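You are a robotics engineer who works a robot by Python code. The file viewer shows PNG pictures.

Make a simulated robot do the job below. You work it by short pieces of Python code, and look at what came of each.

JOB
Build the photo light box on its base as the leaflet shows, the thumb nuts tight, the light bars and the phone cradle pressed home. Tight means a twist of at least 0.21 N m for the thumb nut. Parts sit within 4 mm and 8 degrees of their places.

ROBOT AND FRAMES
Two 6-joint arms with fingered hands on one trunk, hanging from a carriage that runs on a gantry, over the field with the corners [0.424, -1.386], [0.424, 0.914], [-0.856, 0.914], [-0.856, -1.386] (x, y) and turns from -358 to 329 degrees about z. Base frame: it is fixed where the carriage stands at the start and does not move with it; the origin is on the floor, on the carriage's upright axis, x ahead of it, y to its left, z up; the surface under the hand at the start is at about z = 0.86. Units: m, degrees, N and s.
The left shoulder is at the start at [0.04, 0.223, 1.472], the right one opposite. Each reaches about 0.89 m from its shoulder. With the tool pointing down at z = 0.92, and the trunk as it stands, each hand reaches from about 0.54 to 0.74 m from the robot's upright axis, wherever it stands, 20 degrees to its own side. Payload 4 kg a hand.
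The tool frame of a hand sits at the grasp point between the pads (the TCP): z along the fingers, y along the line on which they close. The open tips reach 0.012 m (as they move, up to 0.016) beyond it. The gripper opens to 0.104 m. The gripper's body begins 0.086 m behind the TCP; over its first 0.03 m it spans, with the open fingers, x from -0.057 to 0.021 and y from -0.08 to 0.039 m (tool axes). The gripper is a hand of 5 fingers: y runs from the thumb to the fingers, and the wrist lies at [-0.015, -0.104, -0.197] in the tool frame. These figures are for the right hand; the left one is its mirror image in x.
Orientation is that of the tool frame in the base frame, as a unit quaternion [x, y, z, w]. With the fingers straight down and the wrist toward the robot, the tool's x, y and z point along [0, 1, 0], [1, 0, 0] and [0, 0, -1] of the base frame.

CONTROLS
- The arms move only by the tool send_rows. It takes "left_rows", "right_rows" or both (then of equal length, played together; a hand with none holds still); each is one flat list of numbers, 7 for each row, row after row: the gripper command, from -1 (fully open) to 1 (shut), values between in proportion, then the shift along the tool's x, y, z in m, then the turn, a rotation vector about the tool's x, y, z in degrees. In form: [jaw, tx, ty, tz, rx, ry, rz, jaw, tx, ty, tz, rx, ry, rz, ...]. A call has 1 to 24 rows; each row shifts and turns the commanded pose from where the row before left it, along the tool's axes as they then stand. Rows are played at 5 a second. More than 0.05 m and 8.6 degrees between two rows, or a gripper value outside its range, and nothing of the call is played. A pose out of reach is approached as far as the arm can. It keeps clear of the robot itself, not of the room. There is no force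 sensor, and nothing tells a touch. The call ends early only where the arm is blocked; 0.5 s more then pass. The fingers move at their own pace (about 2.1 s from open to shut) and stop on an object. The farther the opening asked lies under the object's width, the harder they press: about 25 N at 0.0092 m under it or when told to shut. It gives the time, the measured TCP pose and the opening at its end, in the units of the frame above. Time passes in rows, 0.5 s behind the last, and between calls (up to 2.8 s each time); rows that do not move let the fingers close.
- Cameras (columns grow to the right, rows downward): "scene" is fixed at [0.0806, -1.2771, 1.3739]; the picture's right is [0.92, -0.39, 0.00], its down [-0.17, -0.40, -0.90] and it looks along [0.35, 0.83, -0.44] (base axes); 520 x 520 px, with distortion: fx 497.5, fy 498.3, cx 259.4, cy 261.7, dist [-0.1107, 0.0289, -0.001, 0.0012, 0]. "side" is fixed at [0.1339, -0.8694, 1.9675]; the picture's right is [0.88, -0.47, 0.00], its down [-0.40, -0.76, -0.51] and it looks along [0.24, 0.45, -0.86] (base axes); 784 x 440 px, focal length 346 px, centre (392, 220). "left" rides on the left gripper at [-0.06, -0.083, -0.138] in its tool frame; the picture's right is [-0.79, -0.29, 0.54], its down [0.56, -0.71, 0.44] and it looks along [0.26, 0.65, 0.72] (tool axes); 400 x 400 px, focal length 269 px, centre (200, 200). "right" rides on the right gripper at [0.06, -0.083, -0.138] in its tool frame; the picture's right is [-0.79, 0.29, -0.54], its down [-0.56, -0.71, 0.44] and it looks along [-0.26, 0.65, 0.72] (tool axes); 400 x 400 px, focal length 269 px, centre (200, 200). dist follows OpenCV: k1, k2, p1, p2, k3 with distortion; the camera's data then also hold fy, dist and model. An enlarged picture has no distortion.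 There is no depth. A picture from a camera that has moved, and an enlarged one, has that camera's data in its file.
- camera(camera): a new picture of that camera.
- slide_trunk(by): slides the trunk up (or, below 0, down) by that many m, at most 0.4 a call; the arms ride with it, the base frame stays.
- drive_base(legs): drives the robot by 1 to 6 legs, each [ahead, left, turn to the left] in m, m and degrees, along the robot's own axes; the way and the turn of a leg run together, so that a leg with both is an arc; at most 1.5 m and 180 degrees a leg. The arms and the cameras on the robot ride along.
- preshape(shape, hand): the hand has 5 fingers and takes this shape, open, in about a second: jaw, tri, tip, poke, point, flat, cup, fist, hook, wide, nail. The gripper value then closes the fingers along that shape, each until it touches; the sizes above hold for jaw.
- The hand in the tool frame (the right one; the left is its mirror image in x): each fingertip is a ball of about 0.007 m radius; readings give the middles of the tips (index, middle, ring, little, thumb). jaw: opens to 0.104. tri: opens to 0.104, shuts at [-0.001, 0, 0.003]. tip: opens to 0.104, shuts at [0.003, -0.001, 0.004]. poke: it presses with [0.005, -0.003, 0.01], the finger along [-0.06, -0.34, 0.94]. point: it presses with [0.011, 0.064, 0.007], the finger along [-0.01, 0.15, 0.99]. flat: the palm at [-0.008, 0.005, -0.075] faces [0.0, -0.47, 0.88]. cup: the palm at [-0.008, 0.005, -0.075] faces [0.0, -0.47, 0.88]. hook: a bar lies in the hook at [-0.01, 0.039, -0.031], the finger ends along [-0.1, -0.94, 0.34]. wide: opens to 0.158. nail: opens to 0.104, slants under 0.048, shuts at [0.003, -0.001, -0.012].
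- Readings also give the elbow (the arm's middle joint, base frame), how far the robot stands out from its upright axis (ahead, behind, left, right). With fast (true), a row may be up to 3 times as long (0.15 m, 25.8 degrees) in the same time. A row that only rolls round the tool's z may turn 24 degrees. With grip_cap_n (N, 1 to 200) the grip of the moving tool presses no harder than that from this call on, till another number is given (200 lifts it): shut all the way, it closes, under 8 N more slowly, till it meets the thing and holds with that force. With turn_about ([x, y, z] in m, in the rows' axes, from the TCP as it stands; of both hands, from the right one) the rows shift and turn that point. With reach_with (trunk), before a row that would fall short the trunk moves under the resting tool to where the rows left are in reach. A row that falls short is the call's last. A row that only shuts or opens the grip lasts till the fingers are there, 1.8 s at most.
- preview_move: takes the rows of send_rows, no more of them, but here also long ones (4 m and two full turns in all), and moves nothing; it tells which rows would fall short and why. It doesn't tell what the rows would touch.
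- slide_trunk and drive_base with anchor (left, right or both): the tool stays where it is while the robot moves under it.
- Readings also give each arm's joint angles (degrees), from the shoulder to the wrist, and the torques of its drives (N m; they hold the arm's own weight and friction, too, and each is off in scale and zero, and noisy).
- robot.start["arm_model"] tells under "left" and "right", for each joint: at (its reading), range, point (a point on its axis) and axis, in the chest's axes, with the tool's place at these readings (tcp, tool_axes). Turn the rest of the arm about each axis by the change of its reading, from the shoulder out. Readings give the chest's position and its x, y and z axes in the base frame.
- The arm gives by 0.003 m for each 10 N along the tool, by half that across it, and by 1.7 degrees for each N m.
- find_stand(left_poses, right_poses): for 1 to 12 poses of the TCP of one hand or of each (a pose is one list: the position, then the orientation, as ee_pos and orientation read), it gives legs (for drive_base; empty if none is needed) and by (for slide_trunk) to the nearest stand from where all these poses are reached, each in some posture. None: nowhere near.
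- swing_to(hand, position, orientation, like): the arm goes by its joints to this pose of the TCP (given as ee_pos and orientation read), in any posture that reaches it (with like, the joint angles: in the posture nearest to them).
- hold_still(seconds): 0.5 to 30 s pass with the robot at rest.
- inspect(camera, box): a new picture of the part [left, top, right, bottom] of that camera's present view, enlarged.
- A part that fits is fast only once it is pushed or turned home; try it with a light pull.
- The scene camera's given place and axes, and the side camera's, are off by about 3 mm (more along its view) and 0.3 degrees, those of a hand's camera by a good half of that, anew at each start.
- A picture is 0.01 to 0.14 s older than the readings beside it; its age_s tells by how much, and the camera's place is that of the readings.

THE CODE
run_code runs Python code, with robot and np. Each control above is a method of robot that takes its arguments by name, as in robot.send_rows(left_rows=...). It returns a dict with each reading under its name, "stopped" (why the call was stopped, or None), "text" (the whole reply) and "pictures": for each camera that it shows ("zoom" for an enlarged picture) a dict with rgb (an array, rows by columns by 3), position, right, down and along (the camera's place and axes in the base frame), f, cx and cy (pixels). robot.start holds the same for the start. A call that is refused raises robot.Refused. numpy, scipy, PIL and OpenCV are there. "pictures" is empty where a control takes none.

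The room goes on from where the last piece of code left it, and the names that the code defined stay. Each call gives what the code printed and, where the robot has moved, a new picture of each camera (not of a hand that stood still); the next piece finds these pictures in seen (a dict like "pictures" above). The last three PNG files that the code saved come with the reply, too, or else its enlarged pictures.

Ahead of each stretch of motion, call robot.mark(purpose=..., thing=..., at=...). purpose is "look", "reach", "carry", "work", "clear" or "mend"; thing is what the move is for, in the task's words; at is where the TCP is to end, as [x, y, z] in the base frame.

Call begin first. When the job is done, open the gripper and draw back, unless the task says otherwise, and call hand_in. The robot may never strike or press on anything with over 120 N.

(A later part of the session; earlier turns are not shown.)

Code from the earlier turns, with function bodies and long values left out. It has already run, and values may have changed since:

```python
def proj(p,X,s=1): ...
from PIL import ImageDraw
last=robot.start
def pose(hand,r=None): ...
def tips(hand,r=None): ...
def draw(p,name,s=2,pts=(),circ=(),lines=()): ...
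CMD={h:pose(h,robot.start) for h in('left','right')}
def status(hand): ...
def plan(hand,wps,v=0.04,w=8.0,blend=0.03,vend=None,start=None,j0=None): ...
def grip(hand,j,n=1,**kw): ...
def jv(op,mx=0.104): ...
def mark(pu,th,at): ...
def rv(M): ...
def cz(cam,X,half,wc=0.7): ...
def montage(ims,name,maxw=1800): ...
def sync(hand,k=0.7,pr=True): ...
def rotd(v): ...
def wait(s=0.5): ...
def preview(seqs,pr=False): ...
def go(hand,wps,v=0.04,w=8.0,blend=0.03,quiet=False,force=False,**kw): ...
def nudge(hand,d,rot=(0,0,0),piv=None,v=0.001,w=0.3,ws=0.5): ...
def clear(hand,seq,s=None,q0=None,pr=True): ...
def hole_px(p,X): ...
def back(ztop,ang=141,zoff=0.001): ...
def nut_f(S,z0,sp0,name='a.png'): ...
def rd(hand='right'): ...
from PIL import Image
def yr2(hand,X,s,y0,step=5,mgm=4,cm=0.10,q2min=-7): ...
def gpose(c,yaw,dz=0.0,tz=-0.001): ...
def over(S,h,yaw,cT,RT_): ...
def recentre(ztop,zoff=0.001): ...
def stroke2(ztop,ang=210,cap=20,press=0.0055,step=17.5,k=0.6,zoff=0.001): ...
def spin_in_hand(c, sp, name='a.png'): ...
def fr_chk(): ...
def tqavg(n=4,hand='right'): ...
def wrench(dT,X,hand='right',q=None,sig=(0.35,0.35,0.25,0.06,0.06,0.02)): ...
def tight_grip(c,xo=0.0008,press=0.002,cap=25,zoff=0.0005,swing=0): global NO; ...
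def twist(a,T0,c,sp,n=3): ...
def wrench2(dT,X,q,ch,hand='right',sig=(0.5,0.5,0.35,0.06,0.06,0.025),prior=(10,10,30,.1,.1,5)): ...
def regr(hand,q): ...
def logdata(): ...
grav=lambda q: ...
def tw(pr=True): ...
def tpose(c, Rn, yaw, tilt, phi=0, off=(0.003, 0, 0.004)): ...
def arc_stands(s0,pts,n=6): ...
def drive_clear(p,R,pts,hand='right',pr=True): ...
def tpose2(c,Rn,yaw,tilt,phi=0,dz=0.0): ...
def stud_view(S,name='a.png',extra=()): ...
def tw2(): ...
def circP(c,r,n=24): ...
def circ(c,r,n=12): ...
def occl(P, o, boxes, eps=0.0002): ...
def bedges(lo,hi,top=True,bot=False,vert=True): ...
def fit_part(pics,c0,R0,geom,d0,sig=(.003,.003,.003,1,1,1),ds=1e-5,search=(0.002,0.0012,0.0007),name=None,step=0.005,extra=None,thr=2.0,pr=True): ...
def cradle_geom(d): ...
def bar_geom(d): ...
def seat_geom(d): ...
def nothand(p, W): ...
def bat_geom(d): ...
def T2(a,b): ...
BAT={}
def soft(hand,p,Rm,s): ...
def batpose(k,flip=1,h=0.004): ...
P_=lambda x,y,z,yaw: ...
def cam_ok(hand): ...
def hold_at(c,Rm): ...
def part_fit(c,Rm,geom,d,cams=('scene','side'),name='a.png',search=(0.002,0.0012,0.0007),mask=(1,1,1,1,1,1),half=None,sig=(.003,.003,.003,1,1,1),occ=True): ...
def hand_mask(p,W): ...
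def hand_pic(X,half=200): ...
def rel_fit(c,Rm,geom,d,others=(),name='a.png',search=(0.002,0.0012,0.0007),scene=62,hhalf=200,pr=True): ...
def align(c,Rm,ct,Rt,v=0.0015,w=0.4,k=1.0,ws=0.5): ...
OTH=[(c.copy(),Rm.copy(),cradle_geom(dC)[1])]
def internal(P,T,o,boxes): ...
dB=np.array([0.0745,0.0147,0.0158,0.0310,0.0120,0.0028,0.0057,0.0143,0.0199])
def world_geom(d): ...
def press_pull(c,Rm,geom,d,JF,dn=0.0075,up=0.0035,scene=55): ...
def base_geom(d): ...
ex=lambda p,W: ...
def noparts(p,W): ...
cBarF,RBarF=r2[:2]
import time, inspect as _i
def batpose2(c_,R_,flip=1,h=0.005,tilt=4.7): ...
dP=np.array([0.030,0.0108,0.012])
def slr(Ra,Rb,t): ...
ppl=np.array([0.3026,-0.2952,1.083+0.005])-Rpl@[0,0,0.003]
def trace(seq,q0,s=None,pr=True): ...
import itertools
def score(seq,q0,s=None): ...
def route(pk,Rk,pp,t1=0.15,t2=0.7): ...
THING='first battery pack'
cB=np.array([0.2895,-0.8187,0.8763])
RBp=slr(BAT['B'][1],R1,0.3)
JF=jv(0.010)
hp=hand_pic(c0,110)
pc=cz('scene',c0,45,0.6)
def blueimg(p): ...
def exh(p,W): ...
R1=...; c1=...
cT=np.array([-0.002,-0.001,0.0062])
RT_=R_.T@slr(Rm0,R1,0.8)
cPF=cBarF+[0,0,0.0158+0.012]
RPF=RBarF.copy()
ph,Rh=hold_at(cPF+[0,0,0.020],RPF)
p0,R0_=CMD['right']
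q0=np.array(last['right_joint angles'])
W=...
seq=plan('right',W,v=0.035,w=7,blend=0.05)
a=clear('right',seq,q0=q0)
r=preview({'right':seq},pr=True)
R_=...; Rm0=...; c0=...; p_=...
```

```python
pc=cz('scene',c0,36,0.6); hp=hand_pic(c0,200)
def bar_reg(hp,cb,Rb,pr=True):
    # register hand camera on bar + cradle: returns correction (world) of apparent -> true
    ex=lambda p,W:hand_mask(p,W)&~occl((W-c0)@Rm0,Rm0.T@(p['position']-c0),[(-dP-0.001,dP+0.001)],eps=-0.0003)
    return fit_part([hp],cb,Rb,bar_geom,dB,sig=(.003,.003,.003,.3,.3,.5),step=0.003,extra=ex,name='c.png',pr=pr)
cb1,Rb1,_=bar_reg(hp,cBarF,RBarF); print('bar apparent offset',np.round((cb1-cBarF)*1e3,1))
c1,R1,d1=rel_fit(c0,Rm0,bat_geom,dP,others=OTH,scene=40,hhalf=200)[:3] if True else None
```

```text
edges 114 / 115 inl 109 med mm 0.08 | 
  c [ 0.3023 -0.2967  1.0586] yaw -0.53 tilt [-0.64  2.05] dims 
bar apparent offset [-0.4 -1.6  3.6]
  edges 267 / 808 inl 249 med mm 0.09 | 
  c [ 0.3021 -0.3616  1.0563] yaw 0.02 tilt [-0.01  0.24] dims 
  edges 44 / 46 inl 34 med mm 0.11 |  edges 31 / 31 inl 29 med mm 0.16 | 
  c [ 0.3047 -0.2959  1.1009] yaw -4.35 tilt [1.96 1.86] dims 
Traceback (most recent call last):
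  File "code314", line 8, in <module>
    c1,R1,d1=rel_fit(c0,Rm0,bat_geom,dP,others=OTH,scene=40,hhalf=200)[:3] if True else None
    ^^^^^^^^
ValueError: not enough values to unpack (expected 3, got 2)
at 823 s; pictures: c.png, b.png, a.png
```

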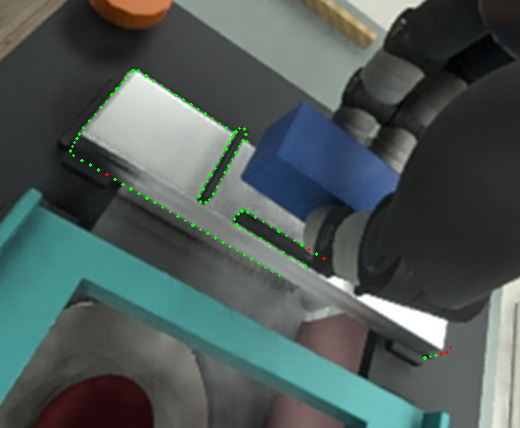

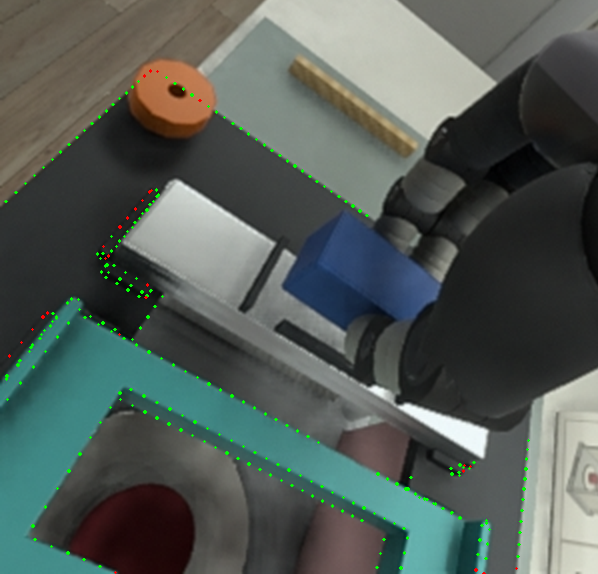

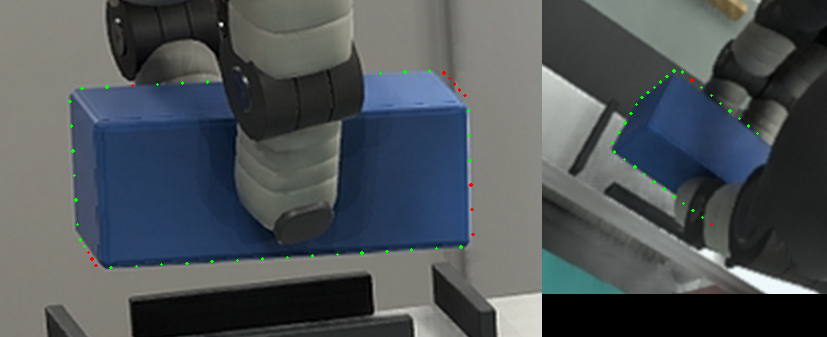

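```python
import cv2
from scipy.optimize import least_squares
from scipy.ndimage import map_coordinates, gaussian_filter
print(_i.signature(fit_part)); 
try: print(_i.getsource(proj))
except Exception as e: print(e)
ps=cz('side',c0,22,0.6)
montage([draw(ps,None,1.5),draw(pc,None,1.2)],'a.png')
print({k:(v.shape if hasattr(v,'shape') else v) for k,v in pc.items() if k!='raw'})
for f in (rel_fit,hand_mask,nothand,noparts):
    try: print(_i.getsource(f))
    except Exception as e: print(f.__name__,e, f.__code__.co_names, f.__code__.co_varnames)
```

```text
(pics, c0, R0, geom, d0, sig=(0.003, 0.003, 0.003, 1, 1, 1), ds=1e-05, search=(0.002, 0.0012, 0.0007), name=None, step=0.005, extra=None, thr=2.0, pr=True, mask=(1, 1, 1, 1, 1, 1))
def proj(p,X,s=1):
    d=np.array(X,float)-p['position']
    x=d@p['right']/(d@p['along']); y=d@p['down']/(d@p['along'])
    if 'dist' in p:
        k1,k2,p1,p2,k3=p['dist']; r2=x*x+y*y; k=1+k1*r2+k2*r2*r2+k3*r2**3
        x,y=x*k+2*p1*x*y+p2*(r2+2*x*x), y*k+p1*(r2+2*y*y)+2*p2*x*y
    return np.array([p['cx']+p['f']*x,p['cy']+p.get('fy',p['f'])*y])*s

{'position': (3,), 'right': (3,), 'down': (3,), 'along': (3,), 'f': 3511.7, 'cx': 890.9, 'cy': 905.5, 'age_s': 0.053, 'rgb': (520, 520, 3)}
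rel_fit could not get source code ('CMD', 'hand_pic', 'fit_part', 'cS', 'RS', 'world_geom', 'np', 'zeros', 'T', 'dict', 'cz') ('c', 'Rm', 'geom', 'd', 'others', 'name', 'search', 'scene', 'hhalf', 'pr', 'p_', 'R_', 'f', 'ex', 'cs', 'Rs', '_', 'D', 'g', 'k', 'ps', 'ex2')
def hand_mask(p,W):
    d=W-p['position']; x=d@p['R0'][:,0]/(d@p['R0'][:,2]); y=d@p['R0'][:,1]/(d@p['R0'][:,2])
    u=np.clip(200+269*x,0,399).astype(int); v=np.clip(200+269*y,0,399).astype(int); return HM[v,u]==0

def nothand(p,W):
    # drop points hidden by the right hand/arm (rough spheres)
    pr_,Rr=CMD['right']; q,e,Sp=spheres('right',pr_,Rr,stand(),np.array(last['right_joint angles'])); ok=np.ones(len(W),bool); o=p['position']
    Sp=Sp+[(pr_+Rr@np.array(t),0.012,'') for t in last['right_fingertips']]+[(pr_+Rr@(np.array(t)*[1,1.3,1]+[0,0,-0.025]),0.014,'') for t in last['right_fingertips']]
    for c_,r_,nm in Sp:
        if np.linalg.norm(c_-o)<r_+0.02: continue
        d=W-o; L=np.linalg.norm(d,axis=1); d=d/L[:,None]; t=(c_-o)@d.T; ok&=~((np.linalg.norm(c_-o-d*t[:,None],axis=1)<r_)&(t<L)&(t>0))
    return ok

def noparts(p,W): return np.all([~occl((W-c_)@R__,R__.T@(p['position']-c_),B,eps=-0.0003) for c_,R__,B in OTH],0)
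at 823 s; pictures: a.png
```

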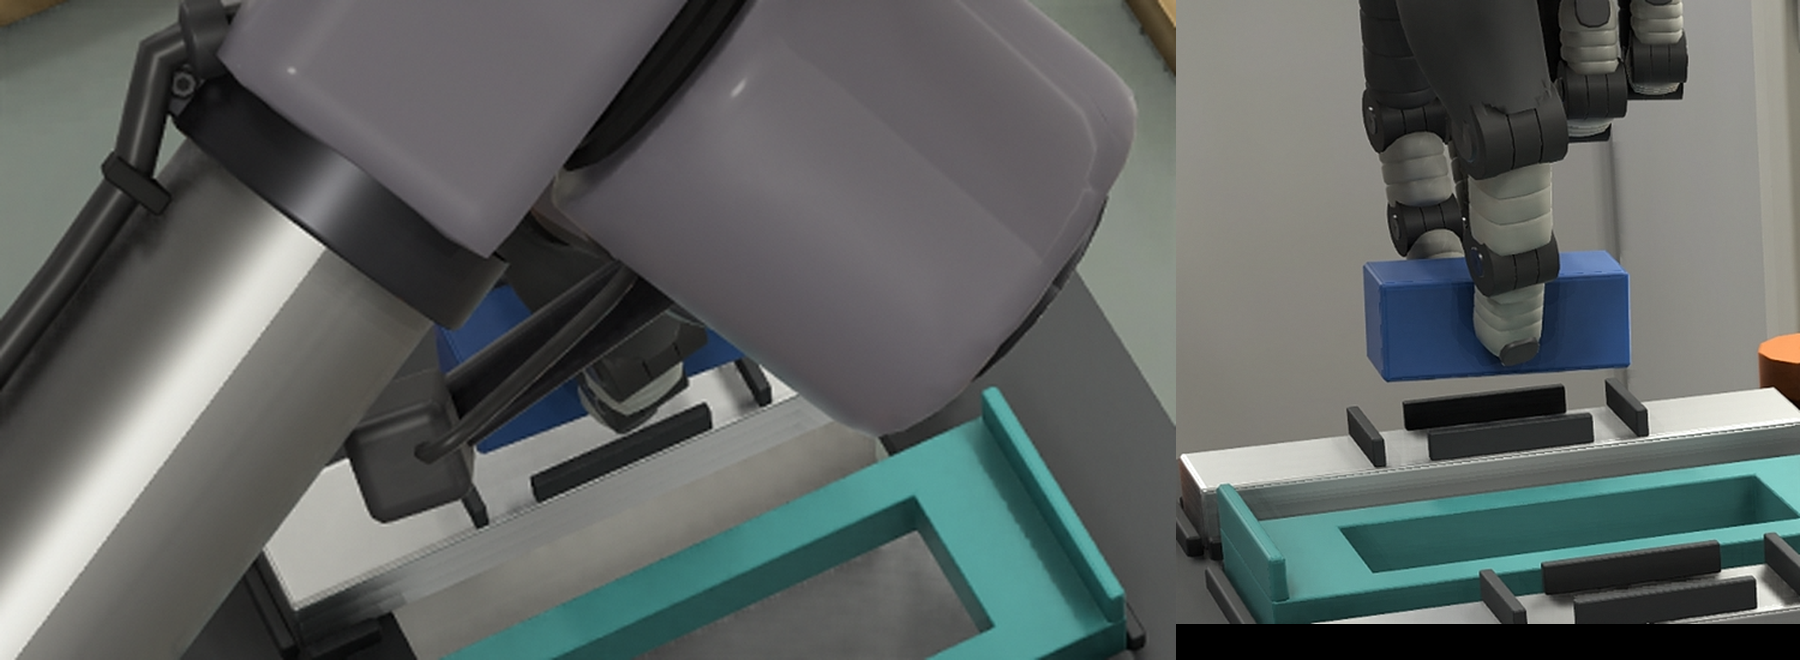

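```python
def blue_pts(p,thr=None):
    a=gaussian_filter(p['rgb'].astype(float),(0.7,0.7,0)); b=a[...,2]-0.5*(a[...,0]+a[...,1]); bn=b/(a.sum(-1)+30)
    m=((bn>0.07)&(a[...,2]>a[...,1]+8)).astype(np.uint8); m=cv2.morphologyEx(m,cv2.MORPH_OPEN,np.ones((3,3),np.uint8))
    cs,_=cv2.findContours(m,cv2.RETR_EXTERNAL,cv2.CHAIN_APPROX_NONE); out=[]
    g=gaussian_filter(m.astype(float),2.5); gy,gx=np.gradient(g)
    for c in cs:
        if len(c)<30: continue
        for u,v in c[::2,0,:]:
            if u<8 or v<8 or u>m.shape[1]-9 or v>m.shape[0]-9: continue
            n=-np.array([gx[v,u],gy[v,u]]); L=np.linalg.norm(n)
            if L<1e-3: continue
            n/=L; t=np.linspace(-4,4,33); P=np.array([map_coordinates(a[...,k],[v+n[1]*t,u+n[0]*t],order=1) for k in range(3)]).T
            ci,co=P[:4].mean(0),P[-4:].mean(0); d=co-ci
            if np.linalg.norm(d)<15: continue
            al=np.clip((P-ci)@d/(d@d),0,1); out.append([u,v]+n*(4-8*np.trapezoid(al,dx=1/32)))
    return np.array(out)
def rays_(p,U,off=0.5):
    d=p['along']+((U[:,:1]+off-p['cx'])/p['f'])*p['right']+((U[:,1:]+off-p['cy'])/p.get('fy',p['f']))*p['down']; return d/np.linalg.norm(d,axis=1)[:,None]
SG=np.array(list(itertools.product((-1,1),repeat=3)),float)
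def sil_res(o,D,c,R,h,r):
    V=(SG*(h-r))@R.T+c-o; z=(c-o)/np.linalg.norm(c-o); x=np.cross(z,[0.3,0.2,1]); x/=np.linalg.norm(x); y=np.cross(z,x); L=np.linalg.norm(c-o)
    Q=np.c_[V@x,V@y]/(V@z)[:,None]*L; U=np.c_[D@x,D@y]/(D@z)[:,None]*L
    from scipy.spatial import ConvexHull
    H=Q[ConvexHull(Q).vertices]; A=H; B=np.roll(H,-1,0); E=B-A; n=np.c_[E[:,1],-E[:,0]]/np.linalg.norm(E,axis=1)[:,None]
    s=np.einsum('pek,ek->pe',U[:,None]-A,n).max(1); t=np.clip(np.einsum('pek,ek->pe',U[:,None]-A,E)/(E*E).sum(1),0,1)
    dd=np.linalg.norm(U[:,None]-A-t[...,None]*E,axis=2).min(1)
    return np.where(s>0,dd,s)-r
def pack_fit(pics,c,R,h=None,r=0.0012,free=False,sig=(.003,.003,.003,2,2,2),name='a.png',off=0.5,near=0.006):
    h=HP.copy() if h is None else np.array(h); data=[]
    for p in pics:
        U=blue_pts(p)
        if len(U)==0: continue
        D=rays_(p,U,off); k=np.abs(sil_res(p['position'],D,c,R,h,r))<near; data.append((p,U[k],D[k]))
    x=np.zeros(9); S=np.r_[sig,[0.001 if free else 1e-6]*3]
    def res(x): return [sil_res(p['position'],D,c+x[:3]*1e-3,rotd(x[3:6])@R,h+x[6:]*1e-3,r)*1e3 for p,U,D in data]
    for sc in (2.5,1.5,0.8,0.5,0.3,0.25):
        for it in range(2):
            w=[np.where(e<0,np.exp(-(e/sc)**2/2),1/(1+(e/sc/2)**2)**0.5)/np.sqrt(max(len(e),30)/30) for e in res(x)]
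            x=least_squares(lambda x:np.r_[np.concatenate([a*b/0.2 for a,b in zip(w,res(x))]),x*np.r_[[1e-3]*3,[1]*3,[1e-3]*3]/S],x).x
    c1=c+x[:3]*1e-3; R1=rotd(x[3:6])@R; ims=[]
    for (p,U,D),e in zip(data,res(x)):
        im=Image.fromarray(p['rgb']).resize((p['rgb'].shape[1]*2,p['rgb'].shape[0]*2),Image.LANCZOS); d=ImageDraw.Draw(im)
        for u,ee in zip((U+0.5)*2,e): d.ellipse([u[0]-1,u[1]-1,u[0]+1,u[1]+1],fill=(0,255,0) if abs(ee)<0.3 else ((255,0,0) if ee>0 else (255,255,0)))
        lo=(U.min(0)*2-40).astype(int); hi=(U.max(0)*2+40).astype(int); ims.append(im.crop((*lo,*hi)))
        print('n',len(e),'inl',(np.abs(e)<0.3).sum(),'rms %.2f'%np.sqrt(np.mean(e[np.abs(e)<0.5]**2)),end=' | ')
    if name: montage(ims,name)
    sx=np.sign(R1[0,0])
    print('\n c',np.round(c1,4),'yaw %.2f'%np.degrees(np.arctan2(R1[1,0],R1[0,0])),'up',np.round(np.degrees(R1[:2,2]),2),'dims',np.round((h+x[6:]*1e-3)*2e3,2))
    return c1,R1,h+x[6:]*1e-3
HP=np.array([0.030,0.011,0.012])
cA0=BAT['A'][0]
_=pack_fit([cz('scene',cA0,45,0.6),cz('side',cA0,24,0.6)],cA0,BAT['A'][1],free=True,name='b.png')
hp=hand_pic(c0,110)
hq=dict(hp); hq['position']=hp['position']-np.array([-0.0006,-0.0002,0.0013])
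_=pack_fit([pc,ps,hq],c0,Rm0,free=True)
_=pack_fit([pc,ps],c0,Rm0,free=True,name=None)
print(c0,np.degrees(np.arctan2(Rm0[1,0],Rm0[0,0])))
```

```text
n 287 inl 285 rms 0.12 | n 220 inl 220 rms 0.08 | 
 c [ 0.2327 -0.8131  0.8785] yaw -65.09 up [  0.32 -13.49] dims [59.64 21.68 24.23]
n 304 inl 257 rms 0.07 | n 168 inl 74 rms 0.17 | n 128 inl 108 rms 0.13 | 
 c [ 0.3043 -0.296   1.1009] yaw -1.90 up [ 2.38 -0.45] dims [59.58 21.89 23.9 ]
n 304 inl 258 rms 0.07 | n 168 inl 76 rms 0.13 | 
 c [ 0.3043 -0.2961  1.1009] yaw -1.80 up [ 2.37 -0.66] dims [59.57 21.94 23.83]
[ 0.3034 -0.2961  1.1019] -0.6770440595982731
at 823 s; pictures: b.png, a.png
```

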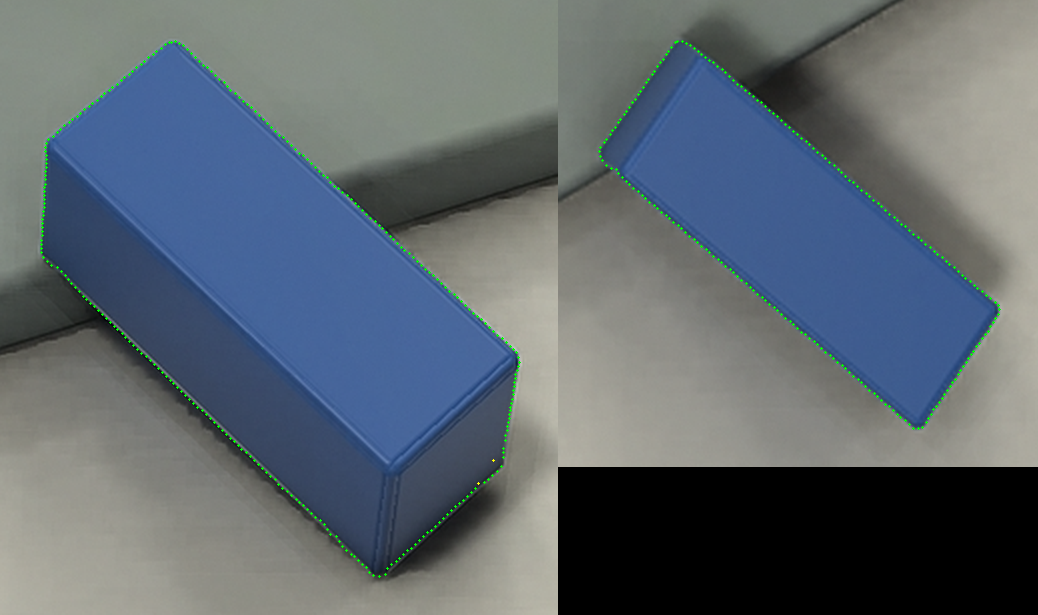

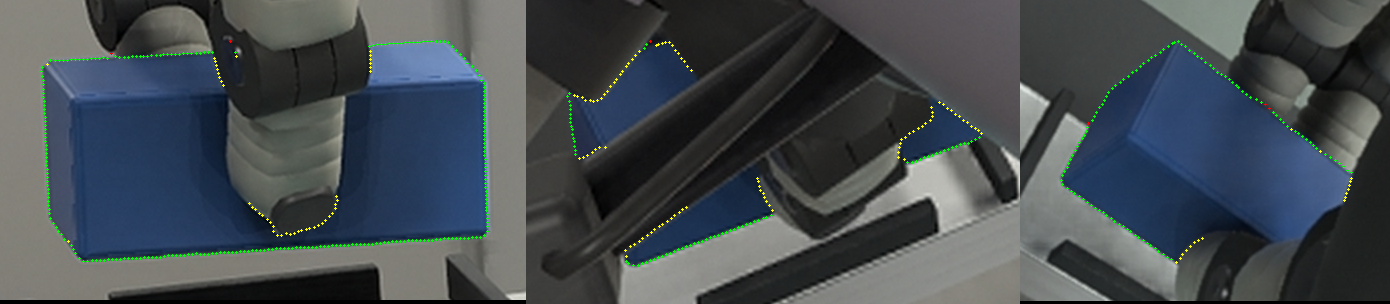

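```python
HP=np.array([0.0298,0.0109,0.012])
c1,R1,_=pack_fit([pc,ps,hq],c0,Rm0,name=None)
T=tips('right'); print(T[[0,1,4]],pose('right')[0]); print('tips in pack',np.round((T[[0,1,4]]-c1)@R1*1e3,1))
pz=cz('scene',c0,22,0.6); 
montage([draw(pz,None,1.6,circ=[(t,0.007) for t in T[[0,1,4]]]),draw(hq,None,2,circ=[(t,0.007) for t in T[[0,1,4]]])],'a.png')
draw(ps,'b.png',1.5,circ=[(t,0.007) for t in T[[4]]])
```

```text
n 304 inl 255 rms 0.07 | n 170 inl 74 rms 0.17 | n 128 inl 108 rms 0.14 | 
 c [ 0.3043 -0.296   1.1009] yaw -1.89 up [ 2.39 -0.2 ] dims [59.6 21.8 24. ]
[[ 0.2957 -0.2804  1.1038]
 [ 0.3117 -0.2801  1.1043]
 [ 0.3021 -0.3113  1.1037]] [ 0.3022 -0.2952  1.1075]
tips in pack [[ -9.3  15.3   2.5]
 [  6.7  16.1   3.7]
 [ -1.8 -15.3   2.8]]
at 823 s; pictures: a.png, b.png
```

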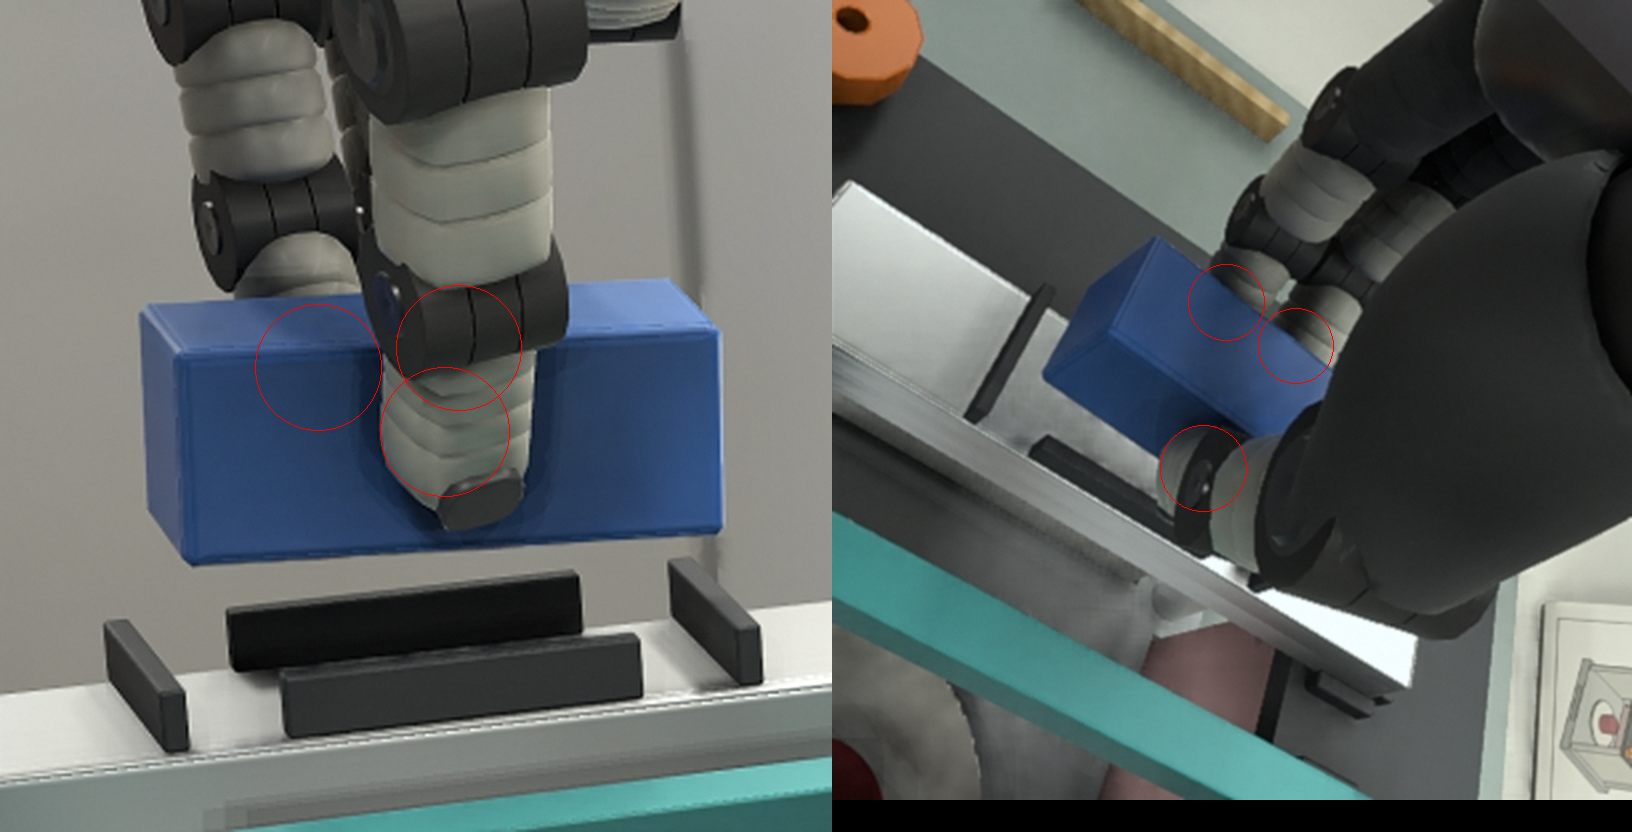

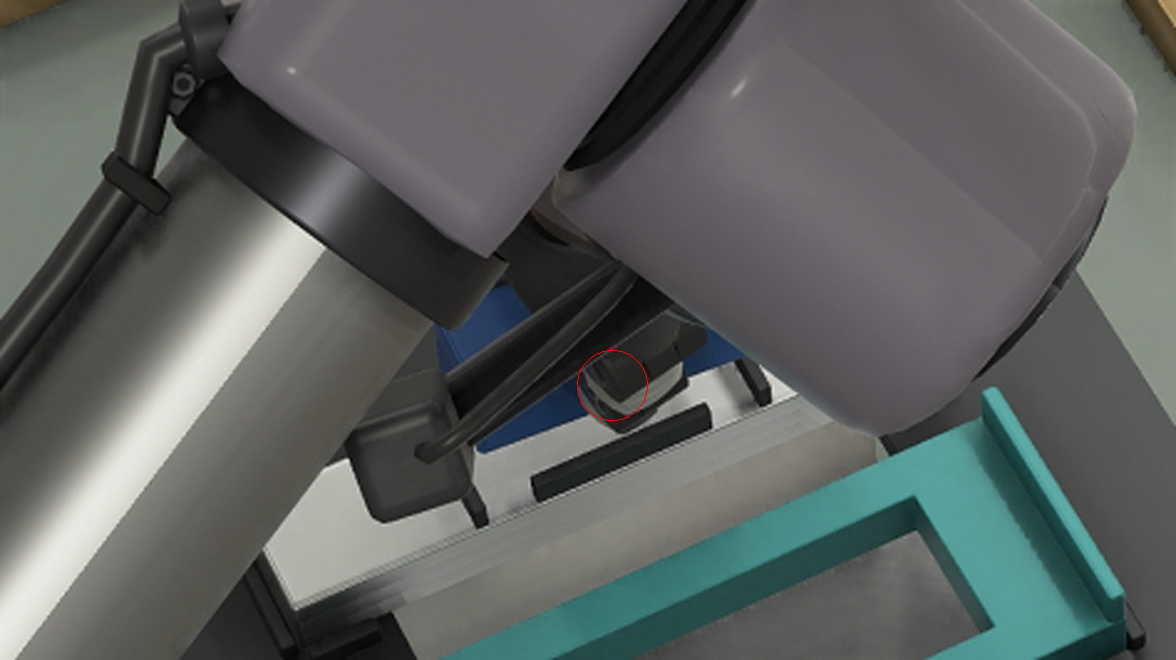

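```python
c0,Rm0=align(c1,R1,cPF+[0,0,0.0082],RPF,v=0.004,w=0.8)
def pack_now(c0,Rm0,name='a.png',hand=True):
    pc=cz('scene',c0,30,0.6); ps=cz('side',c0,22,0.6)
    return pack_fit([pc,ps],c0,Rm0,name=name)[:2]
tw(); c1,R1=pack_now(c0,Rm0); print('off',np.round((c1-cPF)*1e3,1))
# pocket walls in the same cameras
exb=lambda p,W:nothand(p,W)&~occl((W-c1)@R1,R1.T@(p['position']-c1),[(-HP-0.001,HP+0.001)],eps=-0.0003)&np.all([~occl((W-c_)@R__,R__.T@(p['position']-c_),B,eps=-0.0003) for c_,R__,B in (OTH[0],)],0)
_=fit_part([cz('scene',cBarF+[0,0,0.015],50,0.6),cz('side',cBarF+[0,0,0.015],36,0.6)],cBarF,RBarF,bar_geom,dB,extra=exb,name='b.png',step=0.003,mask=(1,1,1,0,0,1))
```

```text
yaw 92 open 0.0173 F [0.2 0.2 0. ] twist -0.01 err [ 1.3 -0.5  0.3]
n 366 inl 300 rms 0.11 | n 148 inl 64 rms 0.23 | 
 c [ 0.303  -0.2961  1.0918] yaw -1.48 up [0.19 0.43] dims [59.6 21.8 24. ]
off [ 0.4 -0.9  9. ]
  edges 140 / 142 inl 121 med mm 0.16 | 
  c [ 0.3039 -0.2908  1.0538] yaw -0.28 tilt [0. 0.] dims
at 825 s; pictures: scene, right, side, a.png, b.png
```

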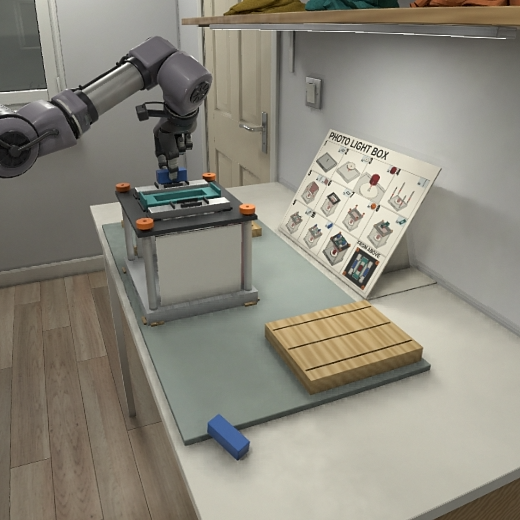

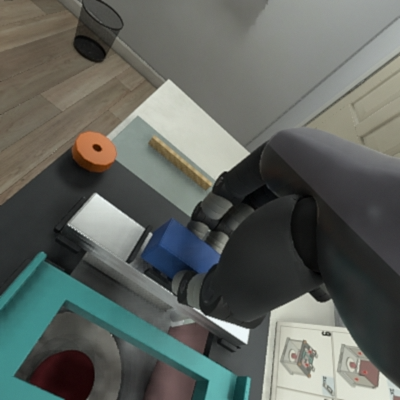

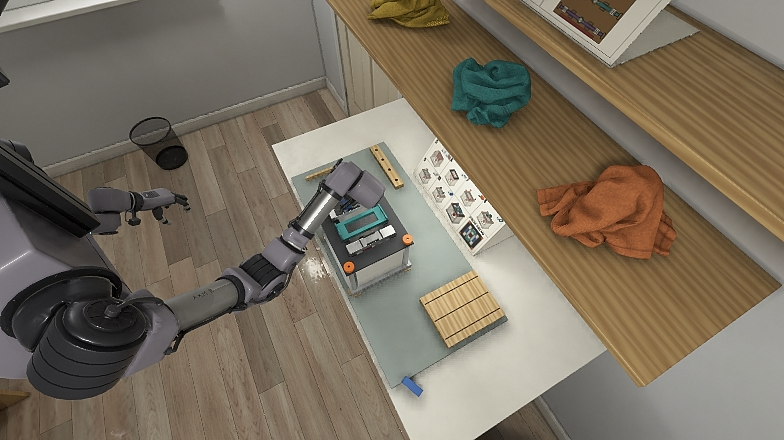

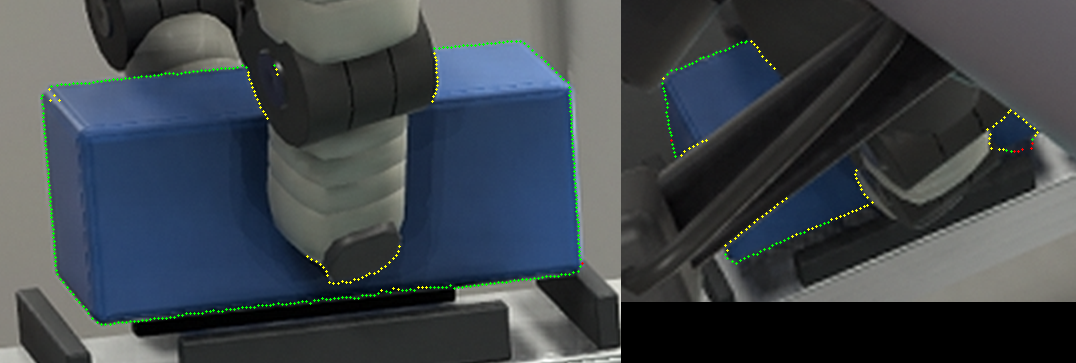

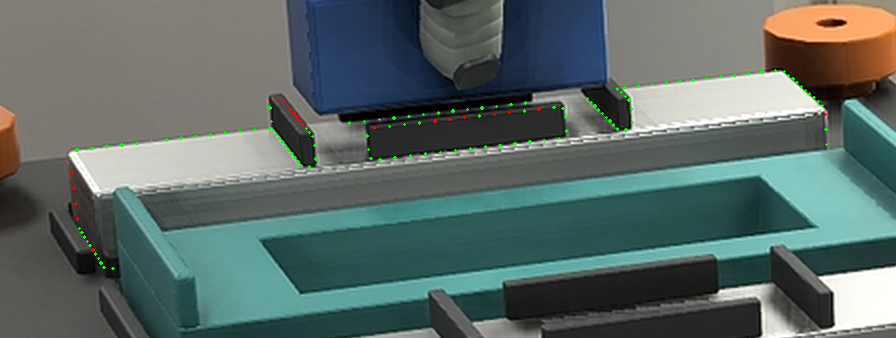

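```python
nudge('right',[-0.0002,0.0009,-0.001],rot=(0,0,0.7),piv=c1,v=0.001,w=0.5,ws=0)
nudge('right',[0,0,-0.0045],v=0.0015); tw()
c0=c1+[-0.0002,0.0009,-0.0055]; c1,R1=pack_now(c0,R1); print('off',np.round((c1-cPF)*1e3,1))
draw(hand_pic(c1,70),'b.png',2)
```

```text
yaw 93 open 0.0173 F [0.2 0.3 0.8] twist -0.02 err [-0.1 -0.7  1. ]
n 339 inl 206 rms 0.14 | n 144 inl 37 rms 0.21 | 
 c [ 0.3029 -0.2953  1.0869] yaw 0.36 up [-1.37  1.23] dims [59.6 21.8 24. ]
off [ 0.2 -0.1  4.1]
at 827 s; pictures: scene, right, side, a.png, b.png
```

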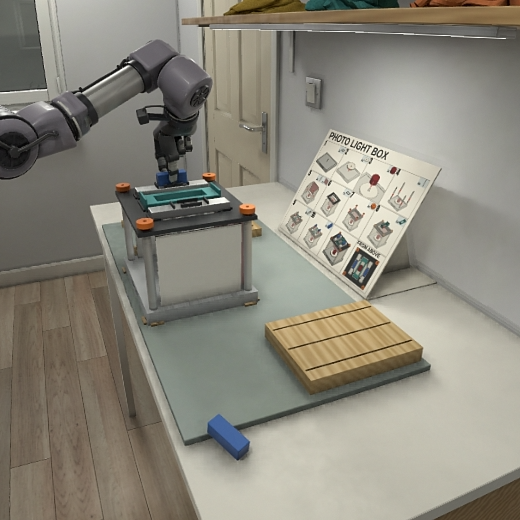

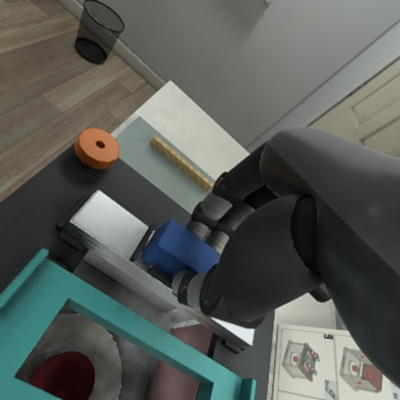

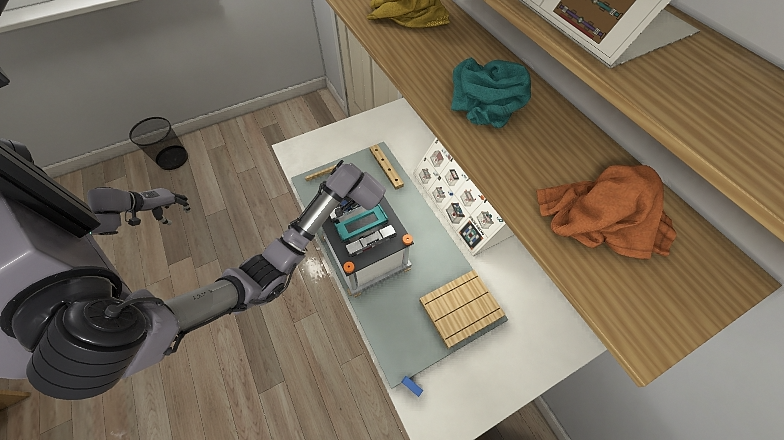

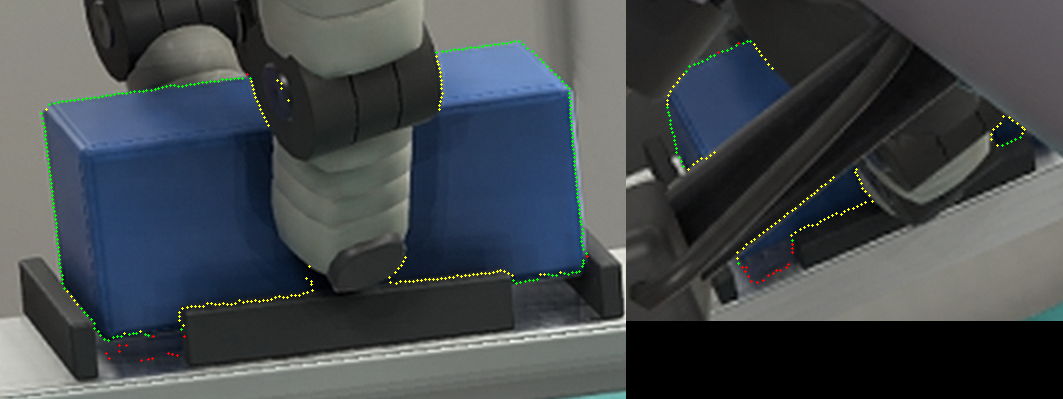

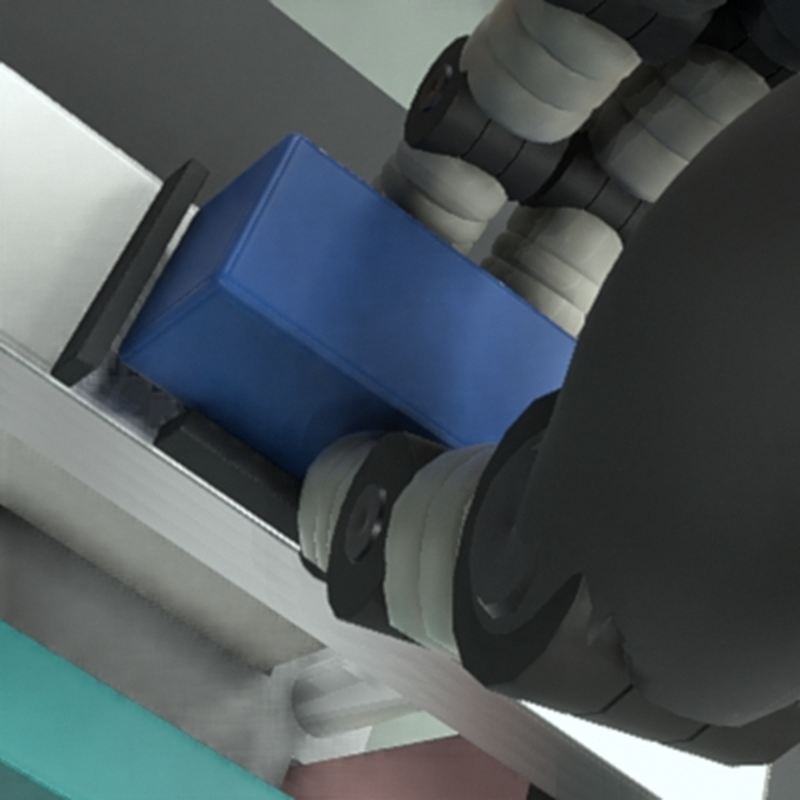

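```python
status('right'); print(last['right_fingertips'])
h2=hand_pic(c1,110)
def intool(h):
    U=blue_pts(h); return rays_(h,U)@h['R0']
a=intool(hp); b=intool(h2)
im=Image.new('RGB',(1000,800)); d=ImageDraw.Draw(im)
for D,col in((a,(255,0,0)),(b,(0,255,0))):
    for u in (D[:,:2]/D[:,2:]-[-0.06,0.17])*2500+[500,400]: d.ellipse([u[0]-1,u[1]-1,u[0]+1,u[1]+1],fill=col)
im.save('a.png')
draw(cz('scene',c1+[0.025,0,-0.008],12,0.6),'b.png',1.5)
```

```text
right pos [ 0.299  -0.2947  1.0937] err mm [-0.1 -0.7  1. ] rot err [ 0.18  0.07 -0.3 ] open 0.0173 | stop None t 827.0
  q [32.3, -10.6, 0.0, 80.0, 28.2, -94.1, -63.8] tq [18.55, -2.82, 0.2, 7.71, 0.1, 0.46, 0.0] chest [-0.2798, -0.4085, 1.499]
[[0.0063, 0.0146, 0.0047], [-0.0097, 0.0147, 0.0043], [-0.0277, -0.0057, -0.0649], [-0.0435, -0.0063, -0.0712], [0.0003, -0.0163, 0.0027]]
at 827 s; pictures: a.png, b.png
```

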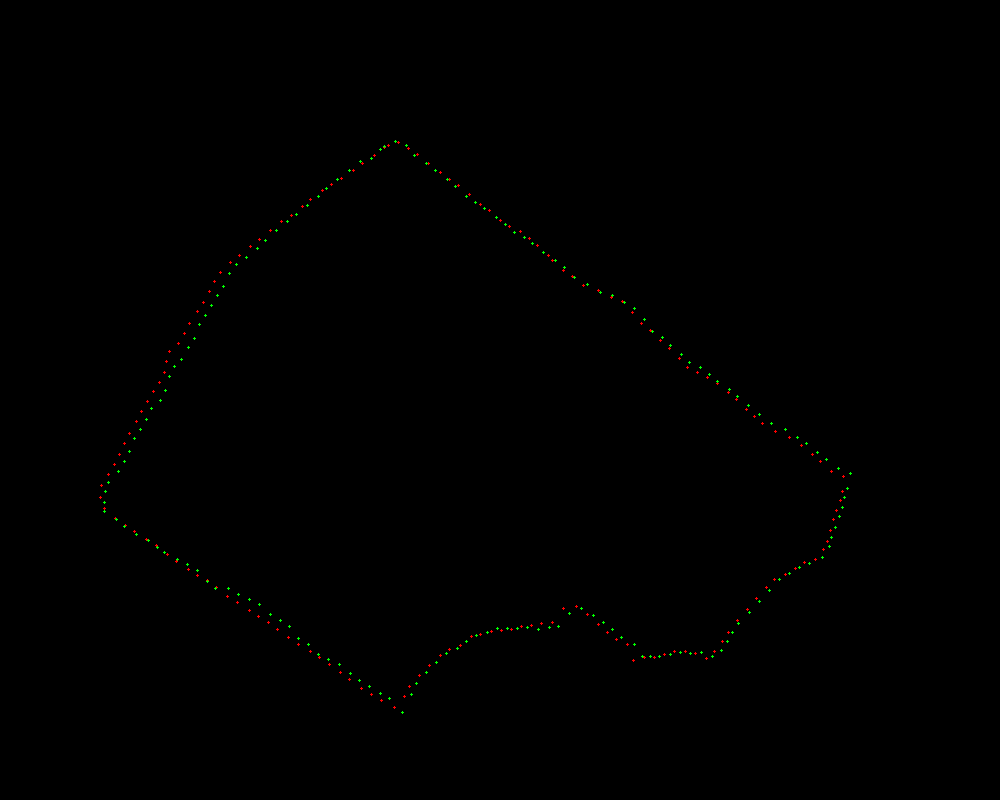

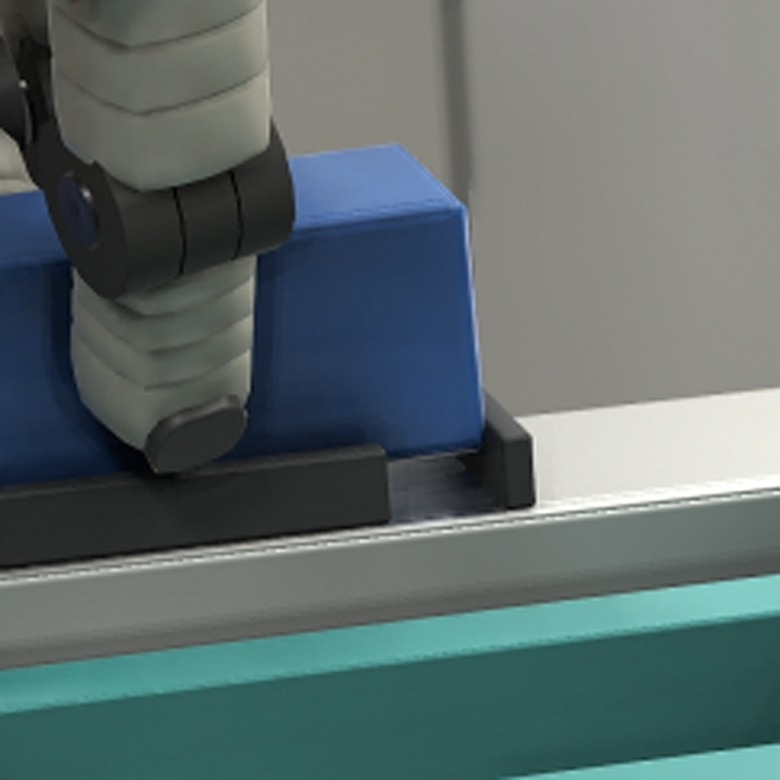

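```python
nudge('right',[0,-0.0002,-0.003],v=0.001); tw(); print(last['right_fingertips'])
c0=c1+[0,0,-0.003]; c1,R1=pack_now(c0,R1); print('off',np.round((c1-cPF)*1e3,1))
draw(cz('scene',c1+[0.0,0,-0.004],22,0.6),'b.png',1.5)
```

```text
yaw 93 open 0.0173 F [-0.3  0.5 -0.1] twist -0.02 err [1.4 0.5 1.7]
[[0.0063, 0.0146, 0.0047], [-0.0097, 0.0147, 0.0043], [-0.0277, -0.0057, -0.0649], [-0.0435, -0.0063, -0.0712], [0.0003, -0.0163, 0.0027]]
n 370 inl 192 rms 0.15 | n 125 inl 29 rms 0.24 | 
 c [ 0.3029 -0.2951  1.0838] yaw 0.23 up [-1.1  -0.11] dims [59.6 21.8 24. ]
off [0.3 0.1 1. ]
at 829 s; pictures: scene, right, side, a.png, b.png
```

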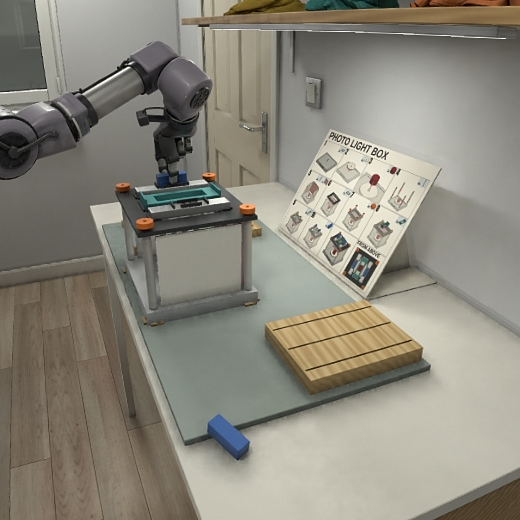

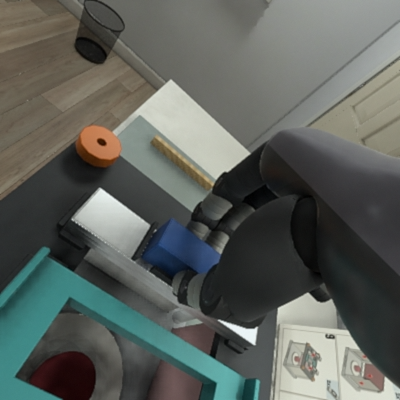

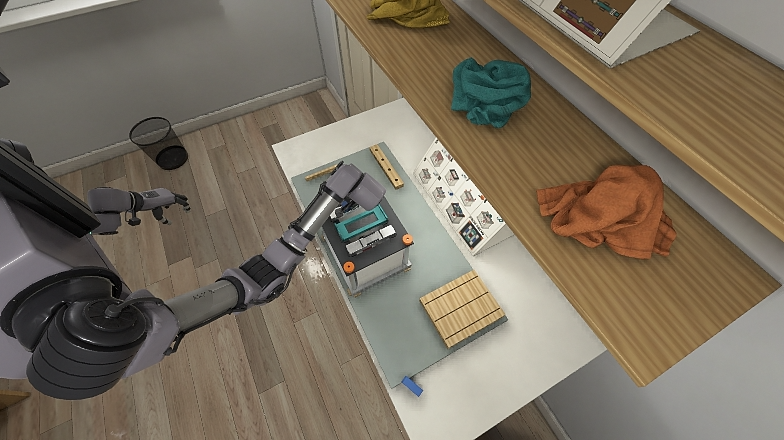

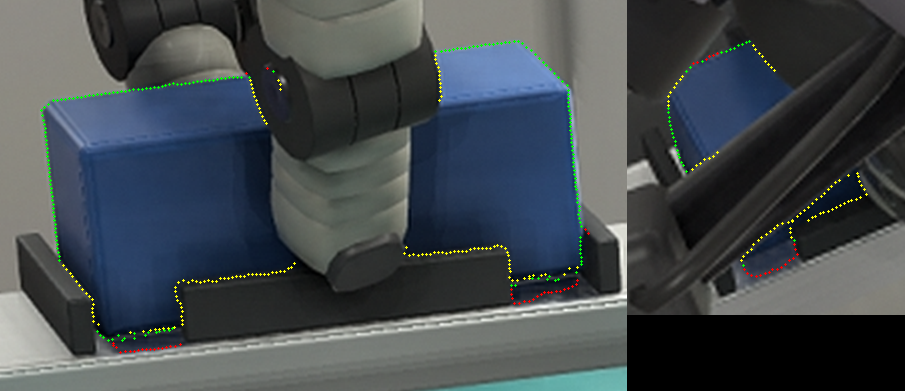

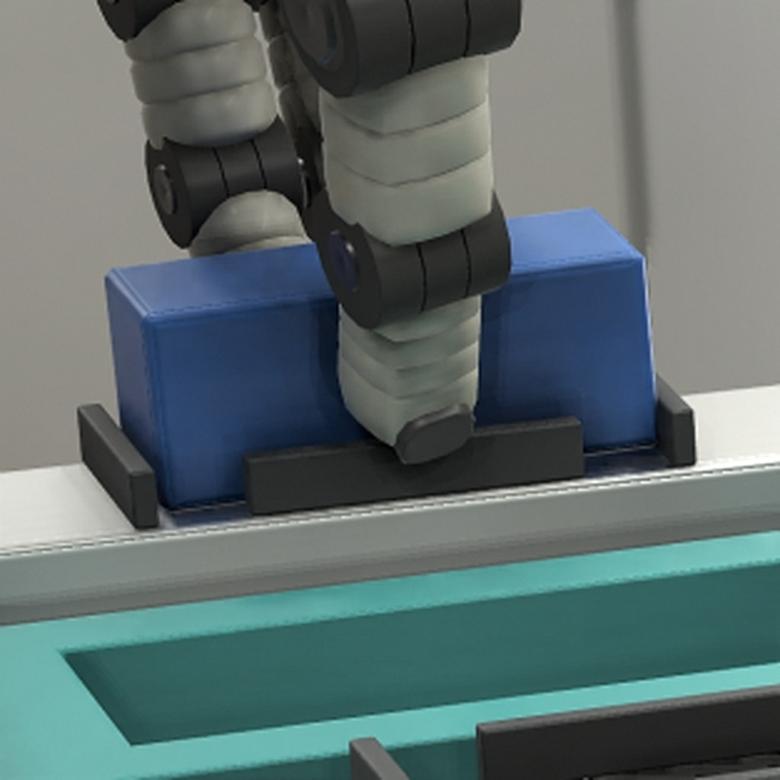

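```python
nudge('right',[0,0,-0.0016],v=0.001,ws=0); tw()
p_,R_=CMD['right']
mark('clear',THING,[p_[0],p_[1],1.135])
grip('right',jv(0.036),1,grip_cap_n=200); tw(); print(last['right_fingertips'])
c1,R1=pack_now(cPF,RPF); print('off',np.round((c1-cPF)*1e3,1))
if last['right_opening']>0.032:
    go('right',[(p_+[0,0,0.02],R_,None,0.012),([p_[0],p_[1]-0.004,1.135],R_,None,0.02)],quiet=True); status('right')
c1,R1=pack_now(cPF,RPF); print('off',np.round((c1-cPF)*1e3,1))
# plan the way to the second pack
cA,RA,_=pack_fit([cz('scene',cA0,45,0.6),cz('side',cA0,24,0.6)],cA0,BAT['A'][1],name='b.png')
```

```text
yaw 93 open 0.0174 F [ 0.8  1.6 -1.8] twist -0.09 err [1.9 0.6 2.3]
right pos [ 0.2994 -0.2946  1.0882] err mm [ 0.3 -0.4  0.1] rot err [ 0.18  0.07 -0.3 ] open 0.0355 | stop None t 831.0
  q [32.2, -10.6, 0.0, 79.2, 28.3, -93.4, -64.2] tq [18.25, -2.53, 0.27, 7.61, 0.04, 0.34, 0.03] chest [-0.2798, -0.4085, 1.499]
yaw 93 open 0.0355 F [-0.1 -0.2  0.6] twist 0.00 err [ 0.3 -0.4  0.1]
[[0.0081, 0.0248, 0.0035], [-0.0097, 0.025, 0.0037], [-0.0259, -0.0063, -0.0554], [-0.0414, -0.0094, -0.0626], [-0.0002, -0.0265, 0.0043]]
n 317 inl 182 rms 0.19 | n 117 inl 17 rms 0.23 | 
 c [ 0.3031 -0.2955  1.0832] yaw 0.50 up [ 0.32 -0.5 ] dims [59.6 21.8 24. ]
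off [ 0.5 -0.3  0.4]
right pos [ 0.3018 -0.2972  1.1358] err mm [2.7 1.  0.8] rot err [ 0.29 -0.16 -0.19] open 0.0355 | stop None t 832.3
  q [34.2, -10.8, 0.0, 84.8, 28.5, -99.7, -60.3] tq [18.43, -3.01, 0.25, 6.84, 0.1, 0.28, 0.05] chest [-0.2797, -0.4085, 1.499]
n 319 inl 206 rms 0.19 | n 242 inl 81 rms 0.22 | 
 c [ 0.3034 -0.2949  1.0829] yaw -0.83 up [-0.09 -1.95] dims [59.6 21.8 24. ]
off [0.7 0.2 0.1]
n 289 inl 286 rms 0.12 | n 220 inl 219 rms 0.09 | 
 c [ 0.2327 -0.8131  0.8785] yaw -65.03 up [  0.16 -13.73] dims [59.6 21.8 24. ]
at 832 s; pictures: scene, right, side, a.png, b.png
```

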